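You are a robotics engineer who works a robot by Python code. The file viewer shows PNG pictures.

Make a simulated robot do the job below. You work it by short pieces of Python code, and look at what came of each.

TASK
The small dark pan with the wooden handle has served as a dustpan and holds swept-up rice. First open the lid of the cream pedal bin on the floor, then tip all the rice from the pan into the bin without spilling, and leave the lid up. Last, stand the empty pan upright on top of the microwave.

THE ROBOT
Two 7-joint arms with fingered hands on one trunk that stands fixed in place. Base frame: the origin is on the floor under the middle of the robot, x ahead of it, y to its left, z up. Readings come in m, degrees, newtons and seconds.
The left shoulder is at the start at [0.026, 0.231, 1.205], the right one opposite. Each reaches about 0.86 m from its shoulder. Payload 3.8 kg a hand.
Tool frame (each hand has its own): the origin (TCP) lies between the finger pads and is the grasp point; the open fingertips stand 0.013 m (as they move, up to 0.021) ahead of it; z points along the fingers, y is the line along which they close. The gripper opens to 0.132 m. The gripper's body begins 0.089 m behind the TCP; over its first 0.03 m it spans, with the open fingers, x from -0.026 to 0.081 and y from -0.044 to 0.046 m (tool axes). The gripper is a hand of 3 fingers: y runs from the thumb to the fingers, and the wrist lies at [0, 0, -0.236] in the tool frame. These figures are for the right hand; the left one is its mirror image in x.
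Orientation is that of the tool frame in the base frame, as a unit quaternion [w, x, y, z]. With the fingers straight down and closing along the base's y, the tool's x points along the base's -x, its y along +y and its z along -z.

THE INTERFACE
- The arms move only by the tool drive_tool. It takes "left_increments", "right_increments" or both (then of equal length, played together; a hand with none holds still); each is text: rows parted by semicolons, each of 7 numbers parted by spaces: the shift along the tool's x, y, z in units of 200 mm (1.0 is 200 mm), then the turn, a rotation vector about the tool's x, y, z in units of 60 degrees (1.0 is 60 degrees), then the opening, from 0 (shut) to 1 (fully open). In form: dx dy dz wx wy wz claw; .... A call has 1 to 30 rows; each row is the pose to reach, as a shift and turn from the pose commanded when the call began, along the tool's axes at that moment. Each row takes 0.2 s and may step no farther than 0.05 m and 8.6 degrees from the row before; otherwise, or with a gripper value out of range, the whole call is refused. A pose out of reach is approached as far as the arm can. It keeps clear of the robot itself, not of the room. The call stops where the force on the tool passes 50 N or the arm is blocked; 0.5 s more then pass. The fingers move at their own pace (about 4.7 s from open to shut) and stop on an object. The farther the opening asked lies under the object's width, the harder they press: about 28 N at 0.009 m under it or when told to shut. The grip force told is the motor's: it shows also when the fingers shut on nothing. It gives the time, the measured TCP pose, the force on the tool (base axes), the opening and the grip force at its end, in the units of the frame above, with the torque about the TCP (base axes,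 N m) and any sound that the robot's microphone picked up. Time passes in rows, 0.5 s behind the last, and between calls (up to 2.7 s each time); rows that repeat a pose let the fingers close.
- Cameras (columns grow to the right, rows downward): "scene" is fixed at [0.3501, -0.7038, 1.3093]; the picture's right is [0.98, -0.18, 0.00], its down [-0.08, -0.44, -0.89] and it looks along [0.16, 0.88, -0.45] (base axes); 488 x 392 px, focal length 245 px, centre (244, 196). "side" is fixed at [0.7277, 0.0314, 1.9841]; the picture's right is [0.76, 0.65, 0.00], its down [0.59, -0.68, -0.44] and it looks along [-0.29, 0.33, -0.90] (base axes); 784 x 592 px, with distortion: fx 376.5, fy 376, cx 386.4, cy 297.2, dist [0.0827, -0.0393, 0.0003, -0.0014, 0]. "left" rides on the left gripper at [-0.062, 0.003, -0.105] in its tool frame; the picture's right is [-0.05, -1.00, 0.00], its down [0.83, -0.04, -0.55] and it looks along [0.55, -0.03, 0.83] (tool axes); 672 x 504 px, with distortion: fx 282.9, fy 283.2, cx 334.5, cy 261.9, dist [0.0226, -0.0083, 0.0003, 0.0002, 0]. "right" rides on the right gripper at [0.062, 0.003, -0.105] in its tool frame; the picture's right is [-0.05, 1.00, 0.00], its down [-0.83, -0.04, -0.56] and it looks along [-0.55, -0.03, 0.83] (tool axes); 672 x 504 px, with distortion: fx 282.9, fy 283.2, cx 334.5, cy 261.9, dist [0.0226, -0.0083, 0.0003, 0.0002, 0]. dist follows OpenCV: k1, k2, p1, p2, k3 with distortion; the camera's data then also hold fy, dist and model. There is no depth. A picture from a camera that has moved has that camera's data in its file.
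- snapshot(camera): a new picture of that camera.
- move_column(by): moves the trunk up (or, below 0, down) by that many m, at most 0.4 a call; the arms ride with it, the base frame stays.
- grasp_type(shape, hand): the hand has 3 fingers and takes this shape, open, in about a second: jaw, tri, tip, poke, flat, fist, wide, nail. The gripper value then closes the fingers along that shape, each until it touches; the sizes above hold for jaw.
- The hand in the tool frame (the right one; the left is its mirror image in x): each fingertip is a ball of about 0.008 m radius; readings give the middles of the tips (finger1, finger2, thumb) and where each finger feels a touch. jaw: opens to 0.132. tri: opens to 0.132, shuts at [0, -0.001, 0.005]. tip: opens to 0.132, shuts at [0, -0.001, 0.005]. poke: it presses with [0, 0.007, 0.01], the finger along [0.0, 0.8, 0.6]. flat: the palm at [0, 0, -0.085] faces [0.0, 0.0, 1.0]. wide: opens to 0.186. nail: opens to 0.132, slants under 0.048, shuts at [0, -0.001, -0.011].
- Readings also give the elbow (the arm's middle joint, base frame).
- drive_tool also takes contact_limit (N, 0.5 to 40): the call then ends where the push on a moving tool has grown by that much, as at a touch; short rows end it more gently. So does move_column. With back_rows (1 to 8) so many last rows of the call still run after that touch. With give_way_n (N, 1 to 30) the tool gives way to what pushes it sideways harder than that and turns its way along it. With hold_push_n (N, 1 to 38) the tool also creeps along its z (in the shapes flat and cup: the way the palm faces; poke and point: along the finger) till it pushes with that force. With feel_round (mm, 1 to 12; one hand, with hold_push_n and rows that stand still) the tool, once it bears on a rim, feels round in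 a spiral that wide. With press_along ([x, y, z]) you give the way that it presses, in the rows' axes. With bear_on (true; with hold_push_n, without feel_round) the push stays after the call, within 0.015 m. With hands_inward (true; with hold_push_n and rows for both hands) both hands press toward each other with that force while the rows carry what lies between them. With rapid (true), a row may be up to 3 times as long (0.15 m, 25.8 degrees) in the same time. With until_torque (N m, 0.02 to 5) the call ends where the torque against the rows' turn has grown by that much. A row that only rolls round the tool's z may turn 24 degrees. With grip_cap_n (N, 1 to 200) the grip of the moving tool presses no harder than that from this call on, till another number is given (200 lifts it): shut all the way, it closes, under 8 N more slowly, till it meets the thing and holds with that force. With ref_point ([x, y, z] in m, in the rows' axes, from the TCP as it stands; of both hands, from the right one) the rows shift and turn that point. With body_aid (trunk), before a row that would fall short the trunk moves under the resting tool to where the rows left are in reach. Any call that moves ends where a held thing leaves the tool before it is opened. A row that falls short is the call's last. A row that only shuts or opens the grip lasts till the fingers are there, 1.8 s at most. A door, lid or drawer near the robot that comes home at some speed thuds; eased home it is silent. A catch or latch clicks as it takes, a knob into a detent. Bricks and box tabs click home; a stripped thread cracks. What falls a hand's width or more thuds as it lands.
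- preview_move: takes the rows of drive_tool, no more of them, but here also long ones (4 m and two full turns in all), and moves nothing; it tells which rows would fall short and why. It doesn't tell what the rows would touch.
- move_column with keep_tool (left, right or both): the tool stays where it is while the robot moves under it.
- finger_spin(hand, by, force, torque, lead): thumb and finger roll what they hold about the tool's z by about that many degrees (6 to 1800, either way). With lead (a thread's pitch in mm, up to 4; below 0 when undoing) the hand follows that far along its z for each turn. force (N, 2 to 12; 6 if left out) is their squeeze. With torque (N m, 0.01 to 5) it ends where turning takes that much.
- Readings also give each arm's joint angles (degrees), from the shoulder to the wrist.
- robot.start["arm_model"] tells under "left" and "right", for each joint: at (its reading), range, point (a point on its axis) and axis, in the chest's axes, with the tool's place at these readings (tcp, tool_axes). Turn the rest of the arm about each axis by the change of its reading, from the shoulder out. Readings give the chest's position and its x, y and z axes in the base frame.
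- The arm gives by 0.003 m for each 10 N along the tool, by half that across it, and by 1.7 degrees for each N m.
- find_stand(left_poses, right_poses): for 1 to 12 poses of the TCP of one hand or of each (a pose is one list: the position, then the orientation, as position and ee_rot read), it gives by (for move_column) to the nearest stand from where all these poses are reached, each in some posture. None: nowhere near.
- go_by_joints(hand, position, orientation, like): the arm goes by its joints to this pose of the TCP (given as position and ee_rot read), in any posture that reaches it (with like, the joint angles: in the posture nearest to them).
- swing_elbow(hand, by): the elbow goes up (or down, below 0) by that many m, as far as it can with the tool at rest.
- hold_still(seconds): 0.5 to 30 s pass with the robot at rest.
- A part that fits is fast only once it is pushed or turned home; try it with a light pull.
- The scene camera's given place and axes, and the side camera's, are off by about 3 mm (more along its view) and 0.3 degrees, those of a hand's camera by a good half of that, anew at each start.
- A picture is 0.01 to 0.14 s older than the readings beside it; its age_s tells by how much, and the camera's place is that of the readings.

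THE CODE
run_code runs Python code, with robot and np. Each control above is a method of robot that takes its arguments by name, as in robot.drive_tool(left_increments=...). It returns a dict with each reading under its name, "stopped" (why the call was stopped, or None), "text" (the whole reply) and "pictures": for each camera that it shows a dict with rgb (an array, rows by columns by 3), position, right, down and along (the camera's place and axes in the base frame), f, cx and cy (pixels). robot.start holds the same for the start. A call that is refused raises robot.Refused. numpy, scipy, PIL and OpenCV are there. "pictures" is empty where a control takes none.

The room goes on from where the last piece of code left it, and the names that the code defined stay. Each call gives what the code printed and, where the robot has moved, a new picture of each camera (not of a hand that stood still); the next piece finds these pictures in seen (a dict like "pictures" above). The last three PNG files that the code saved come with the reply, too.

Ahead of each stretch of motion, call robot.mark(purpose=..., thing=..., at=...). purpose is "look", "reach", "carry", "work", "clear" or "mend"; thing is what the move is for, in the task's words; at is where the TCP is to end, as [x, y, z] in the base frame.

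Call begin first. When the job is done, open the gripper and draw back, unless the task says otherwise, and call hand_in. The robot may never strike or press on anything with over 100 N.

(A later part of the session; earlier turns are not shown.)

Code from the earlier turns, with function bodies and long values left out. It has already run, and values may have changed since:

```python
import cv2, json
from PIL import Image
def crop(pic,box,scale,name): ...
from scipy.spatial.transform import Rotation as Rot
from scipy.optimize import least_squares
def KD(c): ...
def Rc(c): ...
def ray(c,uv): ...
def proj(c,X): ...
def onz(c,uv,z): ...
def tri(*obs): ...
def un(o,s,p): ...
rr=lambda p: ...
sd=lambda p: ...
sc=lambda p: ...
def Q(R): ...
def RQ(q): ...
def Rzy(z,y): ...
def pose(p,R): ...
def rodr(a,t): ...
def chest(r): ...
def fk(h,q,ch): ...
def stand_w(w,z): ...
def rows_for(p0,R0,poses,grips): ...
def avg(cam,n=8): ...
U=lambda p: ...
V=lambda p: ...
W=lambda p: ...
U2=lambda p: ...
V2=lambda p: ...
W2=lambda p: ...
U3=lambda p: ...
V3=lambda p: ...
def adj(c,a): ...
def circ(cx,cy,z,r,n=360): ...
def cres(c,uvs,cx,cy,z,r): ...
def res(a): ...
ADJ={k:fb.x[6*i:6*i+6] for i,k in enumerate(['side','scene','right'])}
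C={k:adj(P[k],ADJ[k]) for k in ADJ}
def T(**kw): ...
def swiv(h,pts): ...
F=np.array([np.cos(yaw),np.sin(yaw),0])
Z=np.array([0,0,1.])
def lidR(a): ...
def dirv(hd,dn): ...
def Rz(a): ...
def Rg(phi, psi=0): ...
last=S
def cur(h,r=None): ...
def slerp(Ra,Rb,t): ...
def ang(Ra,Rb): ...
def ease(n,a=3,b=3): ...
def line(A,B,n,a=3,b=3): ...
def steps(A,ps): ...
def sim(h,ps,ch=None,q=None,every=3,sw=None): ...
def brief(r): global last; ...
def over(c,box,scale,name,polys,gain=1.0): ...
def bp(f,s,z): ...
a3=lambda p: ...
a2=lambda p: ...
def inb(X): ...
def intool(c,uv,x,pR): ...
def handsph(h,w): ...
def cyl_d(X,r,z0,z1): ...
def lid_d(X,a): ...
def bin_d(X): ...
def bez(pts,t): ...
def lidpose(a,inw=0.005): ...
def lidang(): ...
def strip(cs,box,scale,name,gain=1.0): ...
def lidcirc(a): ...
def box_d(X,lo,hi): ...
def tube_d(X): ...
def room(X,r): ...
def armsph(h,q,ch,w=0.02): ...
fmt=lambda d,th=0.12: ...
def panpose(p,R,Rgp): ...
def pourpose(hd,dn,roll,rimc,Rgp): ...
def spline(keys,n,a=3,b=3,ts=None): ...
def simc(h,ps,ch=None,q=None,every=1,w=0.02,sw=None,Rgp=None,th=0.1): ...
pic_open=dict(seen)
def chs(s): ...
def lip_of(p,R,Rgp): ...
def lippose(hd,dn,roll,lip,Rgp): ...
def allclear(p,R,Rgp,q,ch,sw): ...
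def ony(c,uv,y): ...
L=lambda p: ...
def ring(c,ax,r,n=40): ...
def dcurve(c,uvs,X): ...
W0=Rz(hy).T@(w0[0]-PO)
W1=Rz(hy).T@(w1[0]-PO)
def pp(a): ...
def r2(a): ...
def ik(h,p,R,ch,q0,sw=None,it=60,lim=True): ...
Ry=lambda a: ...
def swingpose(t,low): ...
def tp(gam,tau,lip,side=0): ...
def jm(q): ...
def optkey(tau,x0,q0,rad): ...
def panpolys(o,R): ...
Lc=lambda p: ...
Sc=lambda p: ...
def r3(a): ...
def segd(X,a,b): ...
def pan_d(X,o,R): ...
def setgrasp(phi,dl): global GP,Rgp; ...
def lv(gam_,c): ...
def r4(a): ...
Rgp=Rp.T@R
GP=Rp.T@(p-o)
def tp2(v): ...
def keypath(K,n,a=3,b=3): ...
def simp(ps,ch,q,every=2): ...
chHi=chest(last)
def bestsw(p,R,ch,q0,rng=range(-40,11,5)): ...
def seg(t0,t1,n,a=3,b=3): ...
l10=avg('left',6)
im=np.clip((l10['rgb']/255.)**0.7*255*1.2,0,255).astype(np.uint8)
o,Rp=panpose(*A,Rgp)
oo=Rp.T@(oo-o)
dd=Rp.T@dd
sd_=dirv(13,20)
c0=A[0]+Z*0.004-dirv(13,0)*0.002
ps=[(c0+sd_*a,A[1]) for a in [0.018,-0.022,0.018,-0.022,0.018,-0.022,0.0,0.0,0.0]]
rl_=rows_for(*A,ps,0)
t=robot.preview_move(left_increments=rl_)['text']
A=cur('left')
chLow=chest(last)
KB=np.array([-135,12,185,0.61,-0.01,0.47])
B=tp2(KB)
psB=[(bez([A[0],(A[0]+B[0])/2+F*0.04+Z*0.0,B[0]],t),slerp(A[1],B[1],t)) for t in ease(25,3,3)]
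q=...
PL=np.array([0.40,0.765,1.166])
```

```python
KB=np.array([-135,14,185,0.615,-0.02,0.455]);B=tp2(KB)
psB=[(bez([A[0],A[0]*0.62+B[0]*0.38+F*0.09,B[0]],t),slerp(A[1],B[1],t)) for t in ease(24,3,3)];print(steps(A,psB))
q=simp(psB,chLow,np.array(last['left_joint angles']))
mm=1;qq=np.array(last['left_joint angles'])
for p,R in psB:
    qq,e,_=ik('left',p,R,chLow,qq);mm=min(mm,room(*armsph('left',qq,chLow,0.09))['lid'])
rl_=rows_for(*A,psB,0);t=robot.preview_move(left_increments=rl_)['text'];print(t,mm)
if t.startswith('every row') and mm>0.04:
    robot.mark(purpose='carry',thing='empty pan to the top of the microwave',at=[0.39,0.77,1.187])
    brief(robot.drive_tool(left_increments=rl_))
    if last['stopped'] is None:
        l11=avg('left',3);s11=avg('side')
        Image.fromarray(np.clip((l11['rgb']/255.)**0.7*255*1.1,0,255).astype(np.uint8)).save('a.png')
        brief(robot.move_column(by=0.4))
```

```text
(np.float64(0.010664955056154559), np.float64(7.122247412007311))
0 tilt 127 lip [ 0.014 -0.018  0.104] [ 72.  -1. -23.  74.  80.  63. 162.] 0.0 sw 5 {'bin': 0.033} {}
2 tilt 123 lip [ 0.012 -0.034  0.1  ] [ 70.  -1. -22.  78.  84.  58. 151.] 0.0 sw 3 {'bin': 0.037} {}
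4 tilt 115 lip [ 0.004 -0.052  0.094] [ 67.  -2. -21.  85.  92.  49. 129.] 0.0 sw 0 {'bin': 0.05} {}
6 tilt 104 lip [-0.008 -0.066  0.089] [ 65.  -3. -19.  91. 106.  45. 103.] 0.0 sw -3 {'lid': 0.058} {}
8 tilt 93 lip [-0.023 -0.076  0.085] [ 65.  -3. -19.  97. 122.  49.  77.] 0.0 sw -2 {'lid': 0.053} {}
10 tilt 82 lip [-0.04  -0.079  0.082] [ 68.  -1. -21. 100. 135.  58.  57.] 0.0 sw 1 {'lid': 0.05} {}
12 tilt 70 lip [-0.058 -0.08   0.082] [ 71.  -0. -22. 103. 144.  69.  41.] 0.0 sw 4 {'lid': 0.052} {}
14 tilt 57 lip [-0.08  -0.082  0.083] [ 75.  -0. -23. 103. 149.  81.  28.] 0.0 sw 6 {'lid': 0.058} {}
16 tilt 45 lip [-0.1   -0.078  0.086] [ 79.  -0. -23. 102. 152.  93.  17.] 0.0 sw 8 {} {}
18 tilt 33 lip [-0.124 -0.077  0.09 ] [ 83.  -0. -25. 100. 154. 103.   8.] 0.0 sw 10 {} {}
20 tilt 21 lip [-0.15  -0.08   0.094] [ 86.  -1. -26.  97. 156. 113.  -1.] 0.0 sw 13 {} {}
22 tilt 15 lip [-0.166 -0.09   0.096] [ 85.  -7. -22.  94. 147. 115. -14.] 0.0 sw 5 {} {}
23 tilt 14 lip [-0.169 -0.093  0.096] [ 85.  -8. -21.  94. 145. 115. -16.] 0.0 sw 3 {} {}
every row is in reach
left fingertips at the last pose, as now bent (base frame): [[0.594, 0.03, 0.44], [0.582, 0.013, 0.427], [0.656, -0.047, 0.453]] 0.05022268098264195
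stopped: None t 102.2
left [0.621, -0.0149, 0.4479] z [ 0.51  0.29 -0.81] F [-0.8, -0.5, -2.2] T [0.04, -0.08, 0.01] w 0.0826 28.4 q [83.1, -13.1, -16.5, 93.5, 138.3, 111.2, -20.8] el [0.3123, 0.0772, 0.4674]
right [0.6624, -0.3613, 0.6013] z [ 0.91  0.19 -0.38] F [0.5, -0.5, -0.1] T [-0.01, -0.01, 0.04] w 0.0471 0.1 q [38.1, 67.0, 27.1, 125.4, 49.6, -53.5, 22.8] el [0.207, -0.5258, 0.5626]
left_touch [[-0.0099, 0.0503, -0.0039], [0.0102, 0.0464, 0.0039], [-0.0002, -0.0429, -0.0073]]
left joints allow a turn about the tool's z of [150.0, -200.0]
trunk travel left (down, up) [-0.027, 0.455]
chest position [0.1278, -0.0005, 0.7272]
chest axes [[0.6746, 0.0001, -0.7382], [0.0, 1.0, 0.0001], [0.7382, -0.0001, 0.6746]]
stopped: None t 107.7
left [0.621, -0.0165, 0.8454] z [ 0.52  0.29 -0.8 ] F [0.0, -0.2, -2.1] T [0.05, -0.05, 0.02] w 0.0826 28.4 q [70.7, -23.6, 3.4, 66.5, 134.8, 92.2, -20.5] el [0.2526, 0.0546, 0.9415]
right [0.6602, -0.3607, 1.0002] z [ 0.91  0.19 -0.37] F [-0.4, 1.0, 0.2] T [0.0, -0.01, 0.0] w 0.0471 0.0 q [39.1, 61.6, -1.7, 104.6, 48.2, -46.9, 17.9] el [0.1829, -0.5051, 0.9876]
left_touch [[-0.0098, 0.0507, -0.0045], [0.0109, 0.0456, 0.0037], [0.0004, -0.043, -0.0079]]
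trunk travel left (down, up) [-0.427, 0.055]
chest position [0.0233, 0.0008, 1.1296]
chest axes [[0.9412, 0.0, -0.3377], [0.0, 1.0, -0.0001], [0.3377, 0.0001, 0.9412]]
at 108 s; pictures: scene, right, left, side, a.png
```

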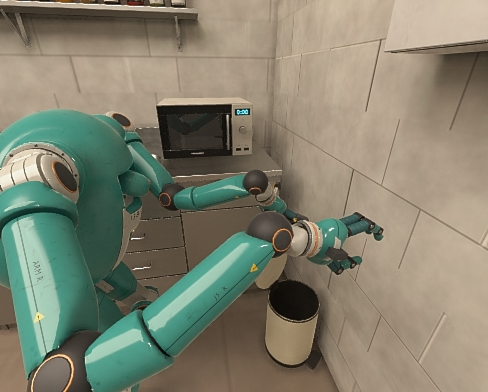

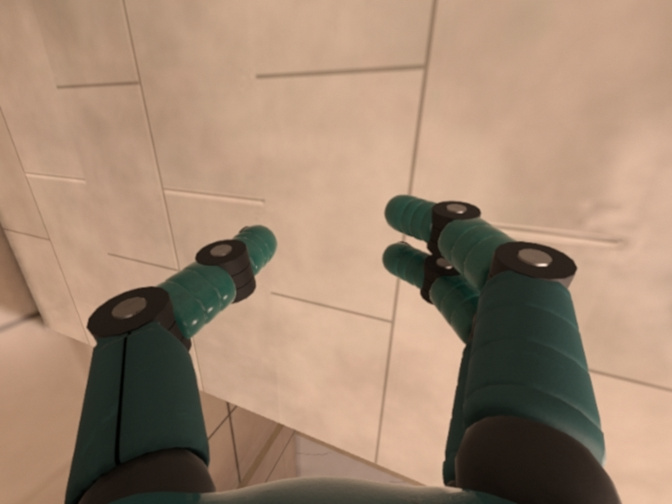

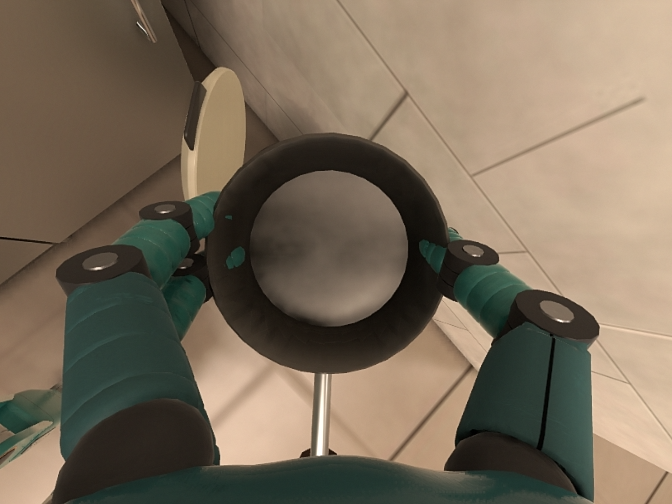

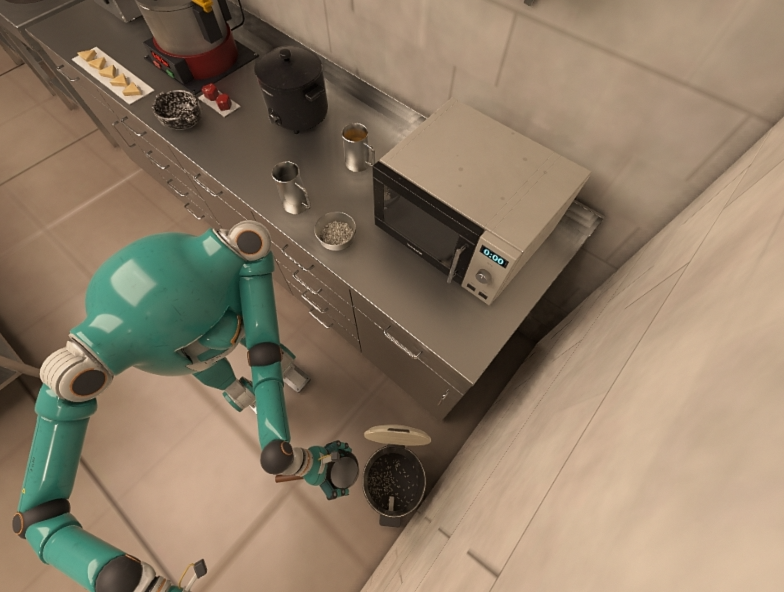

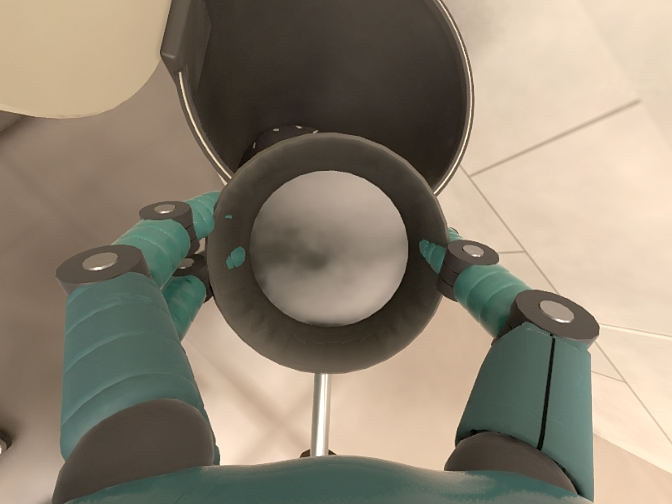

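```python
l12=avg('left',5);s12=adj(avg('side'),ADJ['side']);chHi=chest(last)
def edgepts(c,cen,r0,r1,angs):
    g=cv2.GaussianBlur(c['rgb'].astype(np.float32).mean(2),(0,0),0.7);out=[]
    for a in np.radians(angs):
        rs=np.arange(r0,r1,0.25);x=(cen[0]+rs*np.cos(a)).astype(np.float32);y=(cen[1]+rs*np.sin(a)).astype(np.float32)
        v=cv2.remap(g,x[None],y[None],cv2.INTER_CUBIC)[0];dv=np.abs(np.gradient(v));i=dv.argmax()
        if dv[i]>2.5: out.append((float(x[i]),float(y[i])))
    return out
def fitpan(cl,cs=None,uvend=None):
    eR=edgepts(cl,(328,253),113,128,list(range(35,80,8))+list(range(105,150,8))+list(range(230,340,8)))
    eB=edgepts(cl,(329,248),72,86,range(0,360,10))
    p,R=cur('left');o0,R0_=panpose(p,R,Rgp)
    def un_(a): return o0+a[:3],R0_@Rot.from_rotvec(np.radians(a[3:6])).as_matrix()
    def rr(a):
        o,R=un_(a);st=o+np.linspace([0.045,0,0.024],W0*[1,0,1],50)@R.T
        e=dcurve(cl,eR,o+circ(0,0,0.028,0.0487,721)@R.T)+dcurve(cl,eB,o+circ(0,0,0.003,a[6],721)@R.T)+dcurve(cl,[(323,380),(320.3,450)],st)
        if cs is not None: e+=list(2*(proj(cs,o+R@(W1*[1,0,1]))[0]-uvend))
        return e
    f=least_squares(rr,[0,0,0,0,0,0,0.038],x_scale=[.001]*3+[1]*3+[.001],loss='soft_l1');print(f.x,np.std(f.fun).round(2),len(eR),len(eB))
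    o,Rp=un_(f.x);return Rp.T@R,Rp.T@(p-o),o,Rp
Rg_,GP_,o,Rp=fitpan(l12);print(Rg_[:,2],GP_,Rgp[:,2],GP)
over(s12,(255,425,375,515),9,'a.png',panpolys(o,Rp)+panpolys(*panpose(*cur('left'),Rgp))[3:],1.2)
strip([pic_open['side'],s12],(335,410,460,550),6,'b.png',1.5)
print('shelf',ony(C['scene'],(180,50),1.1),ony(C['scene'],(197,19),1.1),ony(C['scene'],(197,12),0.9))
PL=np.array([0.36,0.765,1.165]);gp=-130
A=cur('left')
ks=[A,tp2([-130,18,195,0.58,0.28,1.07]),tp2([gp,14,220,0.46,0.55,1.255]),tp2([gp,0,230,PL[0],PL[1],PL[2]+0.028+0.022])]
psU=spline(ks,30,3,5);print(steps(A,psU));simp(psU,chHi,np.array(last['left_joint angles']))
print(robot.preview_move(left_increments=rows_for(*A,psU,0))['text'])
```

```text
[-0.0012  0.0021  0.0017  2.8761  3.0983  1.8443  0.0382] 0.81 23 35
[-0.3595 -0.0134 -0.933 ] [-0.0047  0.0026  0.0177] [-0.4096  0.0205 -0.9121] [-0.0048 -0.0004  0.02  ]
shelf [0.2815 1.1    1.4359] [0.3981 1.1    1.5977] [0.3952 0.9    1.5961]
(np.float64(0.03925496558587013), np.float64(2.339616768526297))
0 tilt 14 lip [-0.168 -0.085  0.498] [ 70. -23.   3.  69. 135.  93. -21.] 0.0 sw -13 {} {}
2 tilt 15 lip [-0.169 -0.048  0.523] [ 68. -21.   3.  78. 136.  97. -28.] 0.0 sw -13 {} {}
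4 tilt 16 lip [-0.172  0.012  0.563] [ 67. -17.   5.  89. 137. 103. -37.] 0.0 sw -12 {} {}
6 tilt 17 lip [-0.177  0.071  0.604] [ 69. -13.   8.  98. 138. 109. -45.] 0.0 sw -10 {} {}
8 tilt 17 lip [-0.185  0.13   0.647] [ 72.  -7.  12. 104. 140. 114. -53.] 0.0 sw -9 {} {}
10 tilt 18 lip [-0.197  0.183  0.694] [ 79.  -7.  24. 108. 133. 115. -67.] 0.0 sw -17 {} {}
12 tilt 18 lip [-0.213  0.235  0.744] [ 88.  -5.  34. 110. 126. 115. -82.] 0.0 sw -25 {} {}
14 tilt 18 lip [-0.234  0.287  0.794] [ 97.   1.  42. 109. 120. 115. -95.] 0.0 sw -32 {} {}
16 tilt 18 lip [-0.258  0.34   0.839] [ 105.    8.   47.  106.  116.  115. -106.] 0.0 sw -39 {} {}
18 tilt 16 lip [-0.285  0.394  0.875] [ 110.   17.   51.  101.  113.  115. -114.] 0.0 sw -46 {} {}
20 tilt 14 lip [-0.313  0.451  0.896] [ 114.   27.   54.   94.  112.  115. -121.] 0.0 sw -52 {} {}
22 tilt 10 lip [-0.344  0.514  0.9  ] [ 116.   38.   57.   85.  113.  114. -125.] 0.0 sw -58 {} {'mw': 0.058}
24 tilt 6 lip [-0.375  0.58   0.89 ] [ 117.   49.   60.   73.  113.  112. -127.] 0.0 sw -63 {'mw': 0.048} {'mw': 0.044}
26 tilt 2 lip [-0.398  0.631  0.878] [ 118.   58.   63.   61.  113.  109. -126.] 0.0 sw -67 {'mw': 0.033} {'mw': 0.031}
28 tilt 0 lip [-0.411  0.66   0.87 ] [ 119.   64.   64.   52.  114.  107. -124.] 0.0 sw -68 {'mw': 0.024} {'mw': 0.023}
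29 tilt 0 lip [-0.408  0.659  0.868] [ 119.   65.   64.   50.  114.  107. -124.] 0.0 sw -69 {'mw': 0.022} {'mw': 0.021}
every row is in reach
left fingertips at the last pose, as now bent (base frame): [[0.332, 0.813, 1.207], [0.319, 0.795, 1.197], [0.402, 0.742, 1.206]]
at 108 s; pictures: scene, side, a.png, b.png
```

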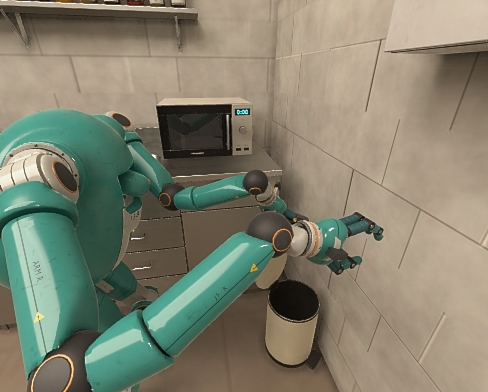

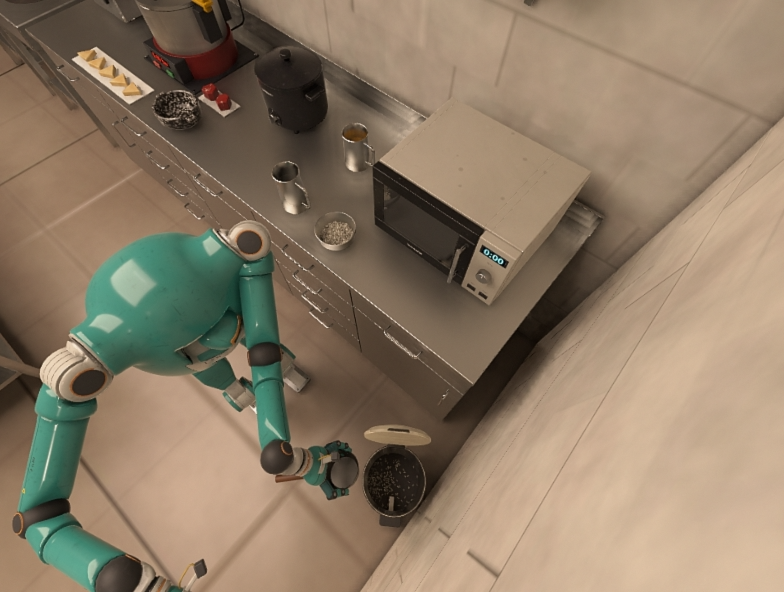

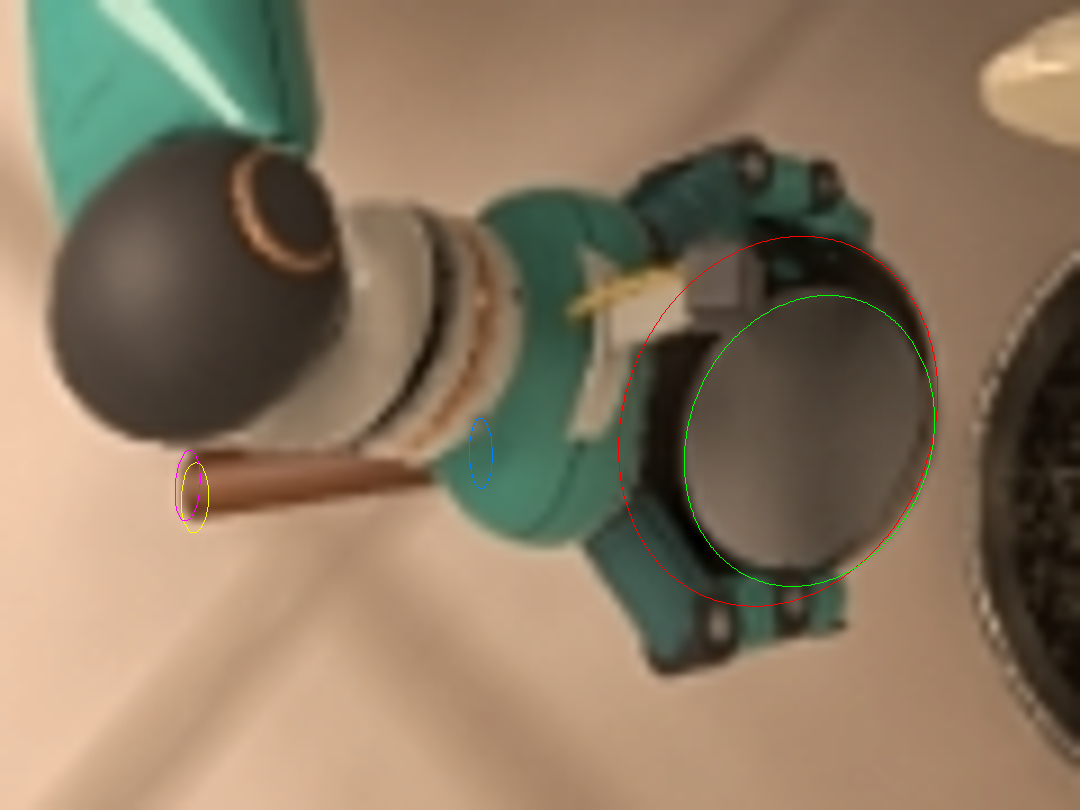

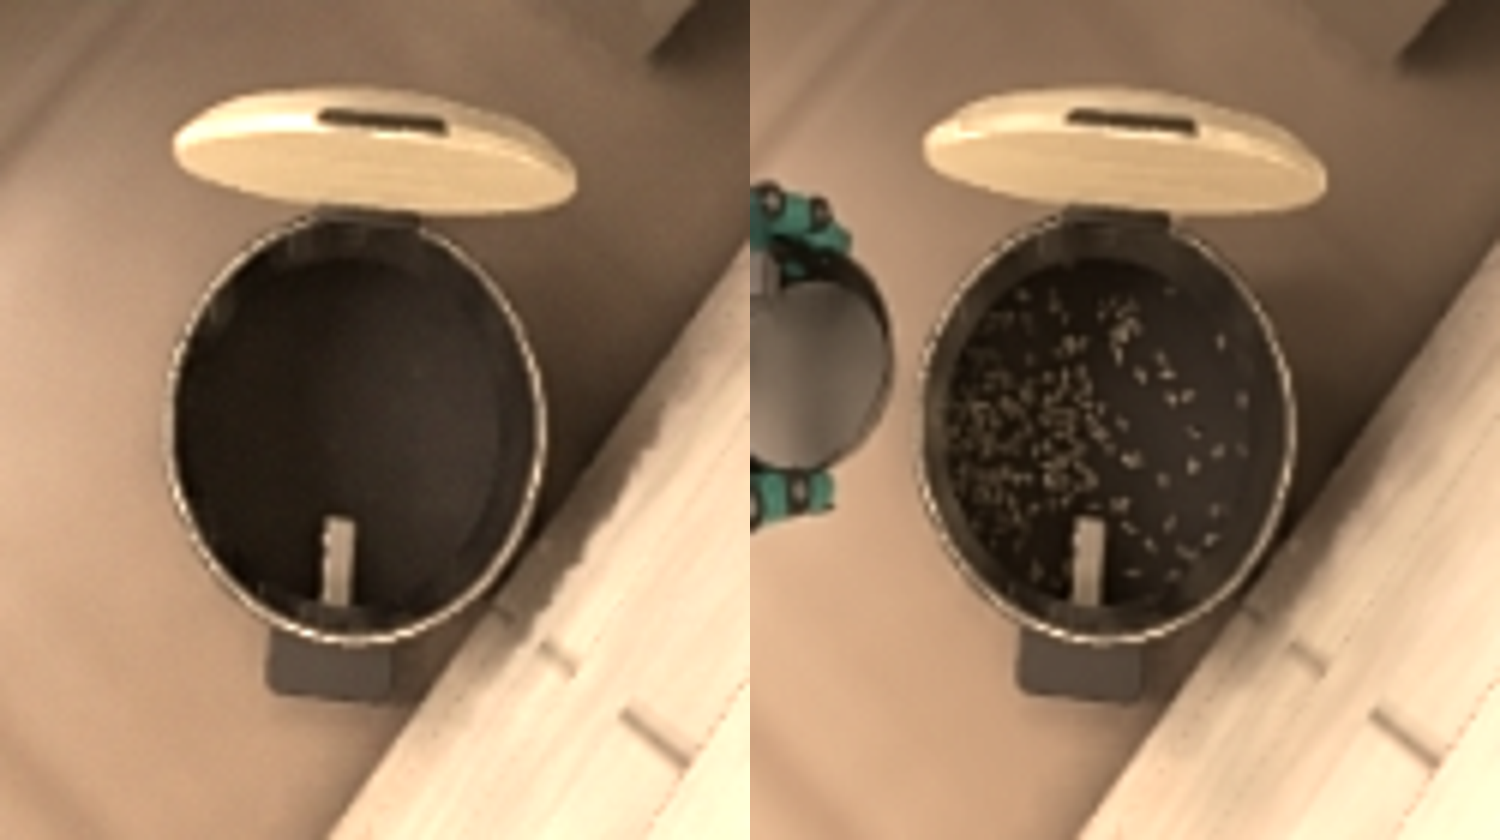

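```python
Rg_,GP_,o,Rp=fitpan(l12,s12,np.array(un((255,425),9,(192,487))));print(Rg_[:,2],GP_)
Rgp=slerp(Rgp,Rg_,0.7);GP=0.3*GP+0.7*GP_
ks=[A,tp2([-130,19,195,0.58,0.28,1.07]),tp2([gp,16,220,0.46,0.55,1.258]),tp2([gp,0,230,PL[0],PL[1],PL[2]+0.028+0.02])]
psU=spline(ks,30,3,5);print(steps(A,psU));simp(psU,chHi,np.array(last['left_joint angles']),4)
rl_=rows_for(*A,psU,0);t=robot.preview_move(left_increments=rl_)['text'];print(t)
if t.startswith('every row'):
    robot.mark(purpose='carry',thing='empty pan to the top of the microwave',at=(psU[-1][0]-Z*0.02).round(3).tolist())
    brief(robot.drive_tool(left_increments=rl_))
    l13=avg('left',4);s13=adj(avg('side'),ADJ['side']);c13=adj(avg('scene'),ADJ['scene']);o,Rp=panpose(*cur('left'),Rgp);print(o,Rp[:,2])
    over(s13,(370,110,490,220),8,'a.png',panpolys(o,Rp),1.2);over(c13,(165,70,235,120),14,'b.png',panpolys(o,Rp),1.2)
```

```text
[-0.0012  0.0021  0.0016  2.6727  2.8931  1.5835  0.0382] 0.88 23 35
[-0.3629 -0.0118 -0.9318] [-0.0047  0.0025  0.0178]
(np.float64(0.03945030408253698), np.float64(2.6922207541624386))
0 tilt 17 lip [-0.169 -0.085  0.497] [ 70. -23.   3.  69. 135.  93. -21.] 0.0 sw -13 {} {}
4 tilt 18 lip [-0.173  0.013  0.562] [ 68. -17.   5.  89. 137. 103. -37.] 0.0 sw -12 {} {}
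8 tilt 19 lip [-0.186  0.131  0.647] [ 73.  -7.  14. 103. 139. 115. -54.] 0.0 sw -10 {} {}
12 tilt 19 lip [-0.213  0.237  0.745] [ 89.  -5.  35. 108. 124. 115. -84.] 0.0 sw -26 {} {}
16 tilt 19 lip [-0.258  0.341  0.841] [ 105.    8.   47.  105.  115.  115. -107.] 0.0 sw -39 {} {}
20 tilt 16 lip [-0.313  0.452  0.898] [ 114.   27.   53.   93.  112.  115. -122.] 0.0 sw -51 {} {}
24 tilt 7 lip [-0.375  0.581  0.89 ] [ 117.   49.   60.   72.  112.  112. -127.] 0.0 sw -62 {'mw': 0.049} {'mw': 0.044}
28 tilt 0 lip [-0.411  0.66   0.868] [ 119.   65.   63.   50.  113.  108. -124.] 0.0 sw -67 {'mw': 0.022} {'mw': 0.021}
29 tilt 0 lip [-0.408  0.659  0.866] [ 119.   66.   63.   47.  113.  107. -124.] 0.0 sw -67 {'mw': 0.02} {'mw': 0.019}
every row is in reach
left fingertips at the last pose, as now bent (base frame): [[0.334, 0.812, 1.205], [0.321, 0.794, 1.196], [0.403, 0.74, 1.201]]
stopped: None t 114.2
left [0.3661, 0.7668, 1.205] z [ 0.24  0.29 -0.93] F [0.7, -0.9, -2.6] T [-0.13, 0.05, -0.03] w 0.0769 28.3 q [129.5, 63.3, 75.0, 46.2, 93.3, 98.1, -124.8] el [0.277, 0.4328, 1.2889]
right [0.6616, -0.3618, 1.0023] z [ 0.91  0.19 -0.37] F [0.3, 0.2, -0.2] T [0.01, 0.05, 0.02] w 0.0471 0.1 q [39.1, 61.6, -1.7, 104.6, 48.2, -46.9, 17.9] el [0.1846, -0.5032, 0.9855]
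left_touch [[-0.0089, 0.0431, 0.0041], [0.011, 0.0472, 0.0041], [0.0014, -0.043, -0.015]]
left joints allow a turn about the tool's z of [40.0, -290.0]
trunk travel left (down, up) [-0.427, 0.055]
chest position [0.0222, -0.0003, 1.1303]
chest axes [[0.9418, 0.0001, -0.3361], [0.0, 1.0, 0.0001], [0.3361, -0.0001, 0.9418]]
[0.3618 0.7642 1.1865] [0.003  0.0015 1.    ]
at 114 s; pictures: scene, left, side, a.png, b.png
```

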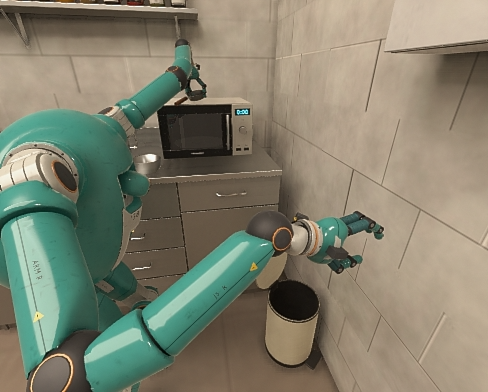

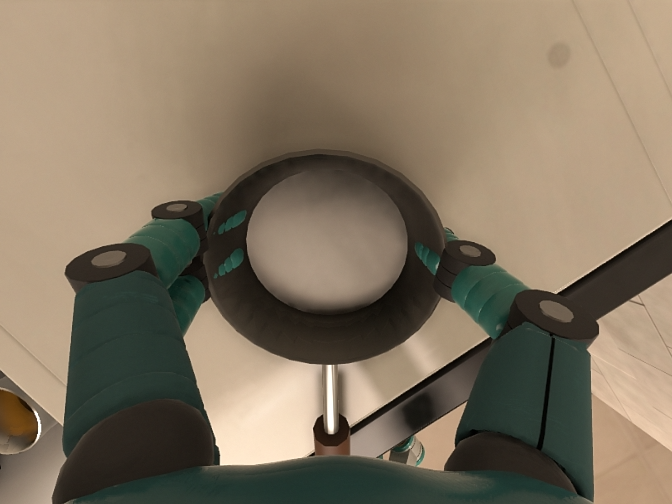

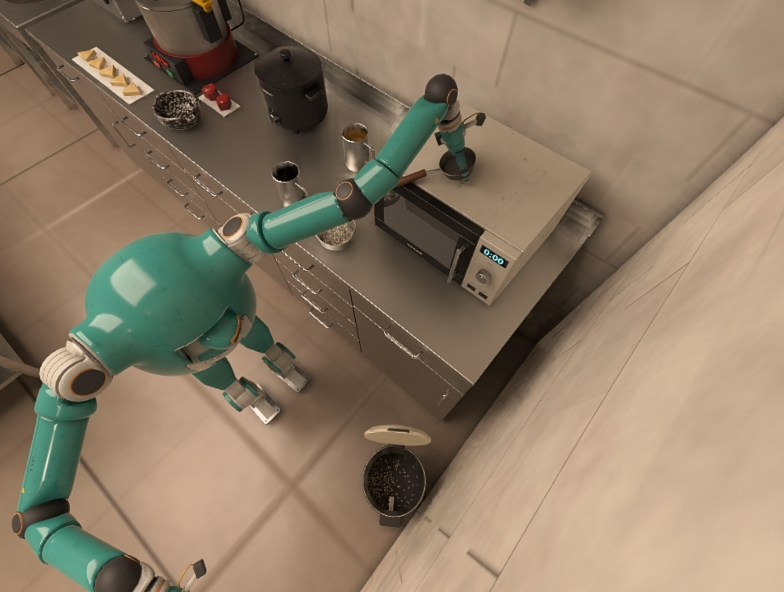

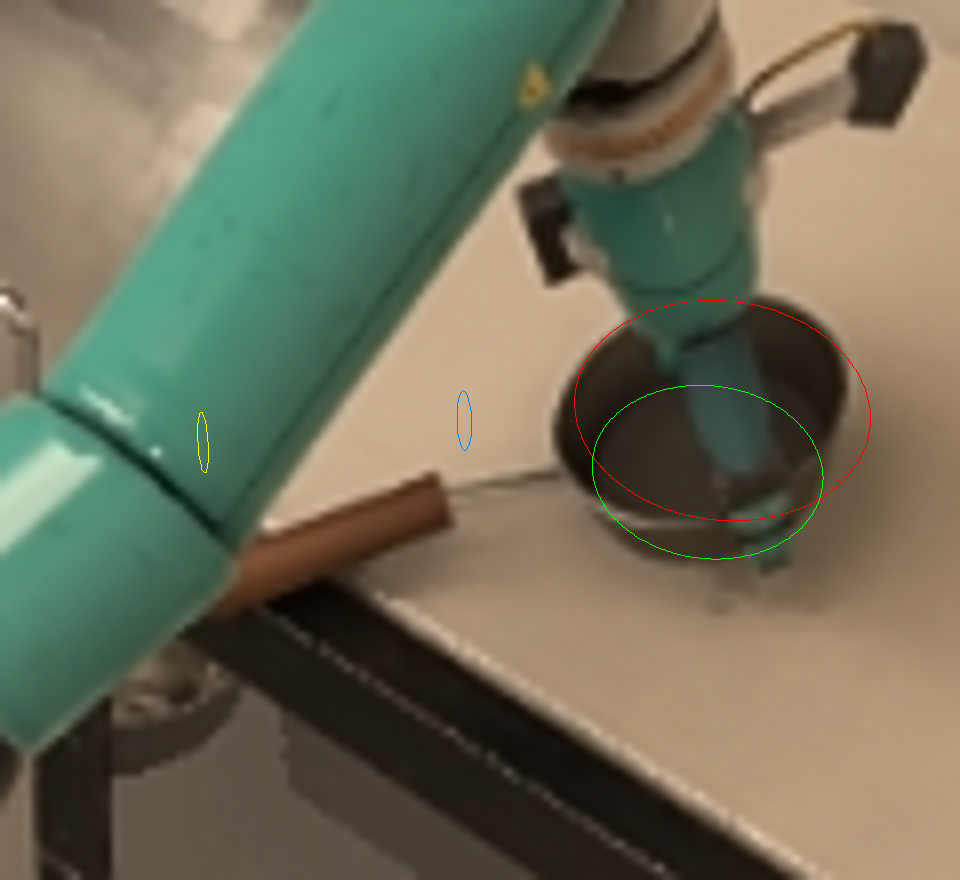

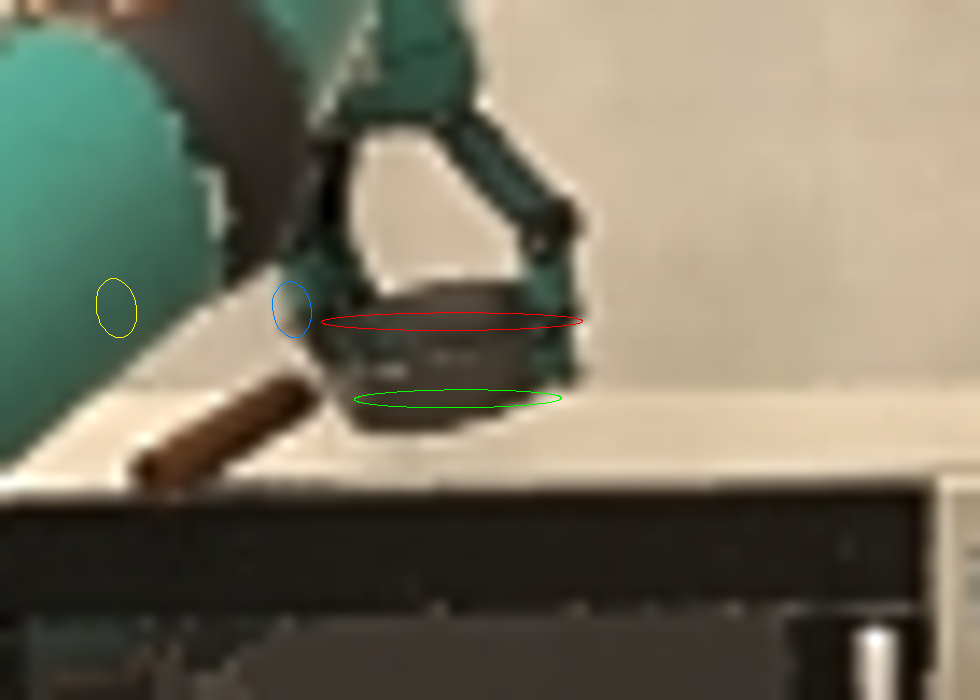

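```python
print([l for l in last['text'].split('\n') if 'sound' in l.lower()])
crop(np.clip((l13['rgb']/255.)**0.75*255*1.1,0,255).astype(np.uint8),(190,135,470,470),4,'c.png')
eR=[(207,250),(222,195),(262,163),(320,150),(380,160),(420,190),(443,235),(432,315),(395,350),(331,364),(270,353),(225,315)]
eB=[(246.5,243),(268,190),(328,168),(387,193),(407.5,243),(385,293),(328,313.5),(270,293)]
eS=[un((370,110),8,p) for p in [(553,435),(575,368),(625,322),(770,293),(825,325),(848,385),(820,462),(690,524),(610,512),(570,480)]]
def r5(a):
    o,R=pp(a);X=o+circ(0,0,0.028,0.0487,721)@R.T
    return dcurve(l13,eR,X)+dcurve(l13,eB,o+circ(0,0,0.003,0.0382,721)@R.T)+list(2*np.array(dcurve(s13,eS,X)))+list(proj(l13,o+R@(W0*[1,0,1]))[0]-(331.5,429))+list(3*(proj(s13,o+R@(W0*[1,0,1]))[0]-un((370,110),8,(447,499))))+list(3*(proj(c13,o+R@(W1*[1,0,1]))[0]-un((165,70),14,(150,476))))
f=least_squares(r5,[*o,-128,18,0],x_scale=[.001]*3+[1]*3,loss='soft_l1');print(f.x,f.fun.round(1))
o,Rp=pp(f.x);p,R=cur('left');Rgp=Rp.T@R;GP=Rp.T@(p-o);print(GP,Rgp[:,2],'handle end',o+Rp@W1,'lowest',(o+circ(0,0,0,0.04)@Rp.T)[:,2].min())
print('tips in pan',[(GP+Rgp@np.array(t)).round(4) for t in last['left_fingertips']])
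over(s13,(370,110,490,220),8,'a.png',panpolys(o,Rp),1.2);over(c13,(165,70,235,120),14,'b.png',panpolys(o,Rp),1.2)
print('spot on top',tri((l13,(559,55)),(C['side'],U3((700,317)))),tri((l13,(559,55)),(C['side'],U3((610,473)))))
chHi=chest(last)
for g_,c in [(-128,(0.36,0.765)),(-128,(0.32,0.735)),(-128,(0.29,0.735)),(-140,(0.28,0.745)),(-128,(0.27,0.75))]:
    pz,Rz_=tp2([g_,0,0,*c,1.165+0.028]);q,e,pts=ik('left',pz,Rz_,chHi,last['left_joint angles']);print(g_,c,q.round(0),round(e,4),pts[3].round(2),np.linalg.norm(pts[5]-pts[1]).round(3))
```

```text
[]
[   0.3619    0.7669    1.1879 -125.0871   17.2703    1.9238] [-5.6  0.5  0.6 -0.2  1.6 -0.4 -3.   1.   3.   0.1  1.2 -2.   0.4  0.8  0.5  0.2 -0.2  0.5 -0.   1.4  1.6  1.4  0.8  0.4 -0.3 -0.4  0.9  0.2  0.5
  0.9 -0.1  3.5 -0.3 -1.1  1.9  0.3]
[-0.0073  0.004   0.0155] [-0.0809 -0.0063 -0.9967] handle end [0.2544 0.6178 1.174 ] lowest 1.175963830212797
tips in pan [array([-0.0224, -0.0421,  0.0117]), array([ 0.0008, -0.0489,  0.0113]), array([-0.0042,  0.0488,  0.012 ])]
spot on top (array([0.483 , 0.8008, 1.2464]), [0.0395, 0.0395]) (array([0.5083, 0.7724, 1.1683]), [0.0001, 0.0001])
-128 (0.36, 0.765) [ 135.   74.   90.   20.   72.  104. -113.] 0.0256 [0.23 0.47 1.29] 0.621
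-128 (0.32, 0.735) [ 130.   70.   75.   33.   86.  111. -123.] 0.0 [0.25 0.46 1.29] 0.612
-128 (0.29, 0.735) [ 128.   69.   74.   42.   85.  112. -131.] 0.0 [0.26 0.46 1.28] 0.6
-140 (0.28, 0.745) [ 130.   72.   73.   39.   86.  112. -143.] 0.0 [0.24 0.47 1.29] 0.604
-128 (0.27, 0.75) [ 130.   73.   73.   38.   85.  111. -131.] 0.0 [0.24 0.47 1.29] 0.605
at 114 s; pictures: c.png, a.png, b.png
```

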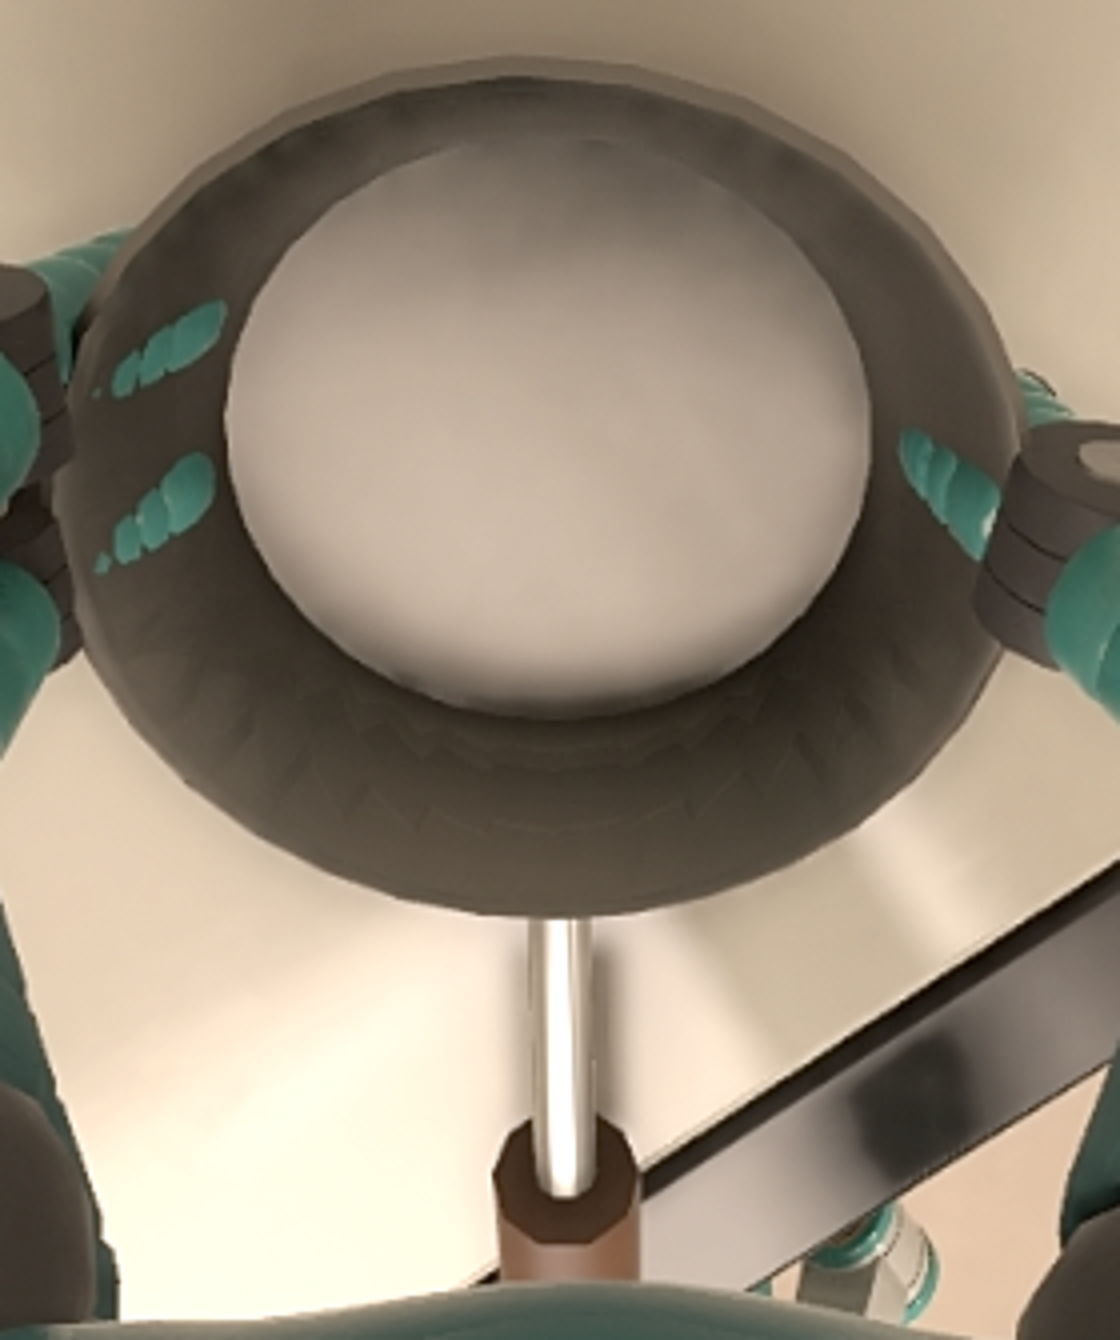

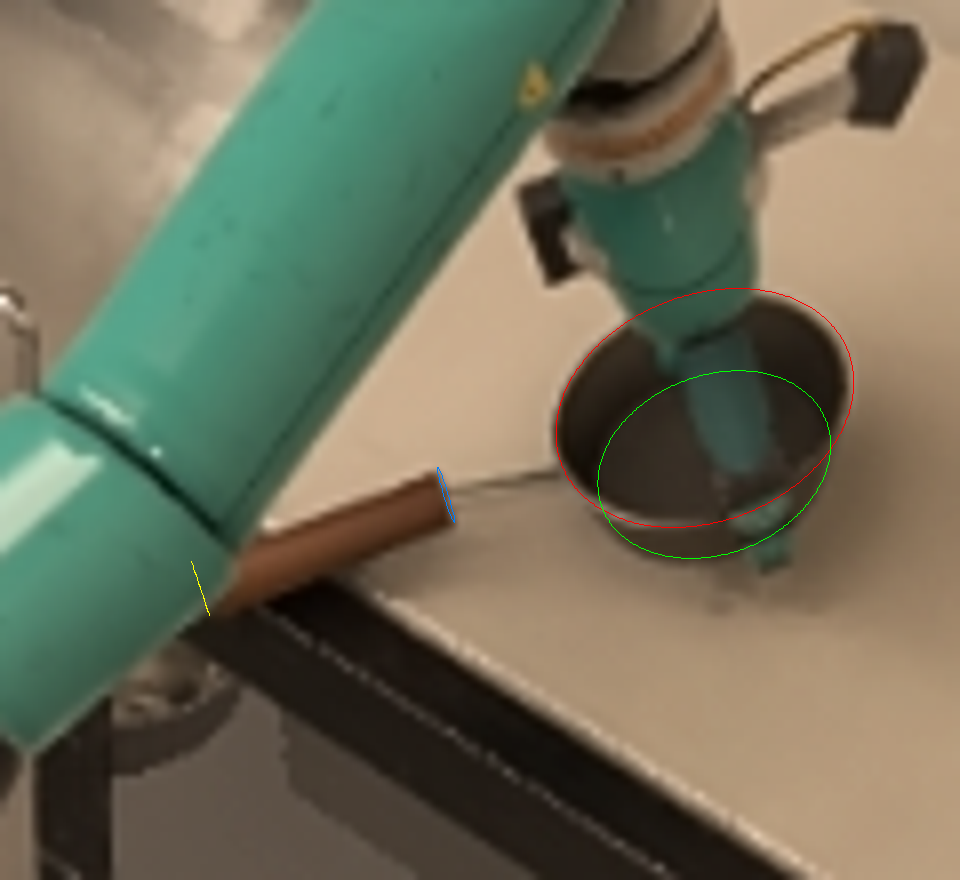

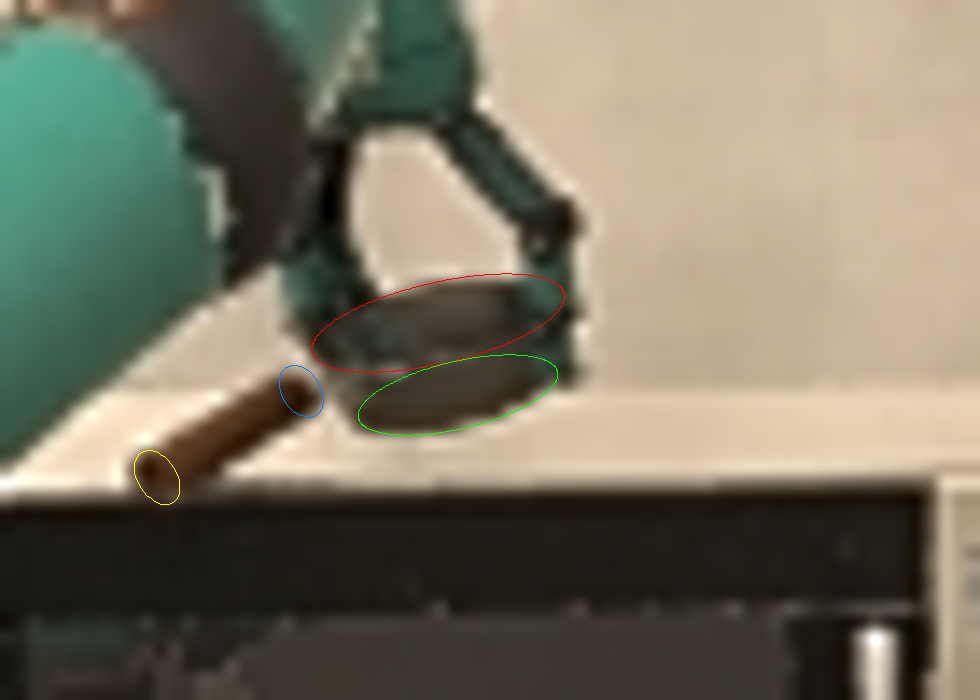

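```python
A=cur('left');PL=np.array([0.295,0.737,1.167]);gp=-130
B=tp2([gp,0,0,PL[0],PL[1],PL[2]+0.028+0.009])
ps=[(bez([A[0],(A[0]+B[0])/2+Z*0.008,B[0]],t),slerp(A[1],B[1],t)) for t in ease(11,3,4)]
simp(ps,chHi,np.array(last['left_joint angles']),2)
rl_=rows_for(*A,ps,0);t=robot.preview_move(left_increments=rows_for(*A,ps+[(B[0]-Z*0.015,B[1])],0))['text'];print(t)
if t.startswith('every row'):
    robot.mark(purpose='carry',thing='empty pan, levelled and set on top of the microwave',at=(B[0]-Z*0.009).round(3).tolist())
    brief(robot.drive_tool(left_increments=rl_))
    l14=avg('left',4);s14=adj(avg('side'),ADJ['side']);c14=adj(avg('scene'),ADJ['scene']);o,Rp=panpose(*cur('left'),Rgp);print(o,Rp[:,2])
    over(s14,(360,105,480,215),8,'a.png',panpolys(o,Rp),1.2);over(c14,(150,70,220,120),14,'b.png',panpolys(o,Rp),1.2)
```

```text
0 tilt 17 lip [-0.413  0.656  0.854] [ 130.   64.   75.   46.   93.   99. -125.] 0.0 sw -88 {'mw': 0.022} {'mw': 0.011}
2 tilt 14 lip [-0.424  0.652  0.856] [ 131.   65.   74.   43.   92.  101. -125.] 0.0 sw -88 {'mw': 0.023} {'mw': 0.012}
4 tilt 9 lip [-0.442  0.646  0.859] [ 132.   67.   73.   40.   89.  105. -126.] 0.0 sw -88 {'mw': 0.021} {'mw': 0.014}
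6 tilt 5 lip [-0.459  0.64   0.859] [ 132.   69.   72.   37.   87.  109. -127.] 0.0 sw -88 {'mw': 0.018} {'mw': 0.013}
8 tilt 1 lip [-0.471  0.636  0.858] [ 132.   71.   72.   36.   86.  111. -129.] 0.0 sw -88 {'mw': 0.014} {'mw': 0.011}
10 tilt 0 lip [-0.473  0.631  0.857] [ 131.   71.   72.   36.   86.  112. -129.] 0.0 sw -88 {'mw': 0.012} {'mw': 0.01}
every row is in reach
left fingertips at the last pose, as now bent (base frame): [[0.278, 0.784, 1.173], [0.257, 0.771, 1.171], [0.335, 0.711, 1.173]]
stopped: None t 116.7
left [0.3042, 0.7423, 1.1917] z [ 0.05  0.07 -1.  ] F [0.3, -0.1, -2.1] T [0.06, -0.1, -0.02] w 0.077 27.7 q [136.0, 71.0, 77.6, 34.3, 77.1, 109.3, -128.3] el [0.2392, 0.4603, 1.2995]
right [0.6617, -0.3615, 1.0028] z [ 0.91  0.19 -0.37] F [-1.0, -0.5, 0.0] T [0.0, 0.01, -0.01] w 0.0471 0.1 q [39.2, 61.7, -1.6, 104.7, 48.2, -46.9, 18.0] el [0.186, -0.5032, 0.9825]
left_touch [[-0.0086, 0.043, 0.004], [0.0112, 0.0468, 0.0031], [0.001, -0.04, -0.0053]]
left joints allow a turn about the tool's z of [40.0, -300.0]
trunk travel left (down, up) [-0.427, 0.055]
chest position [0.0222, 0.0007, 1.1296]
chest axes [[0.9413, -0.0001, -0.3377], [0.0, 1.0, -0.0002], [0.3377, 0.0002, 0.9413]]
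[0.2964 0.7393 1.1762] [-0.0027 -0.0007  1.    ]
at 117 s; pictures: scene, left, side, a.png, b.png
```

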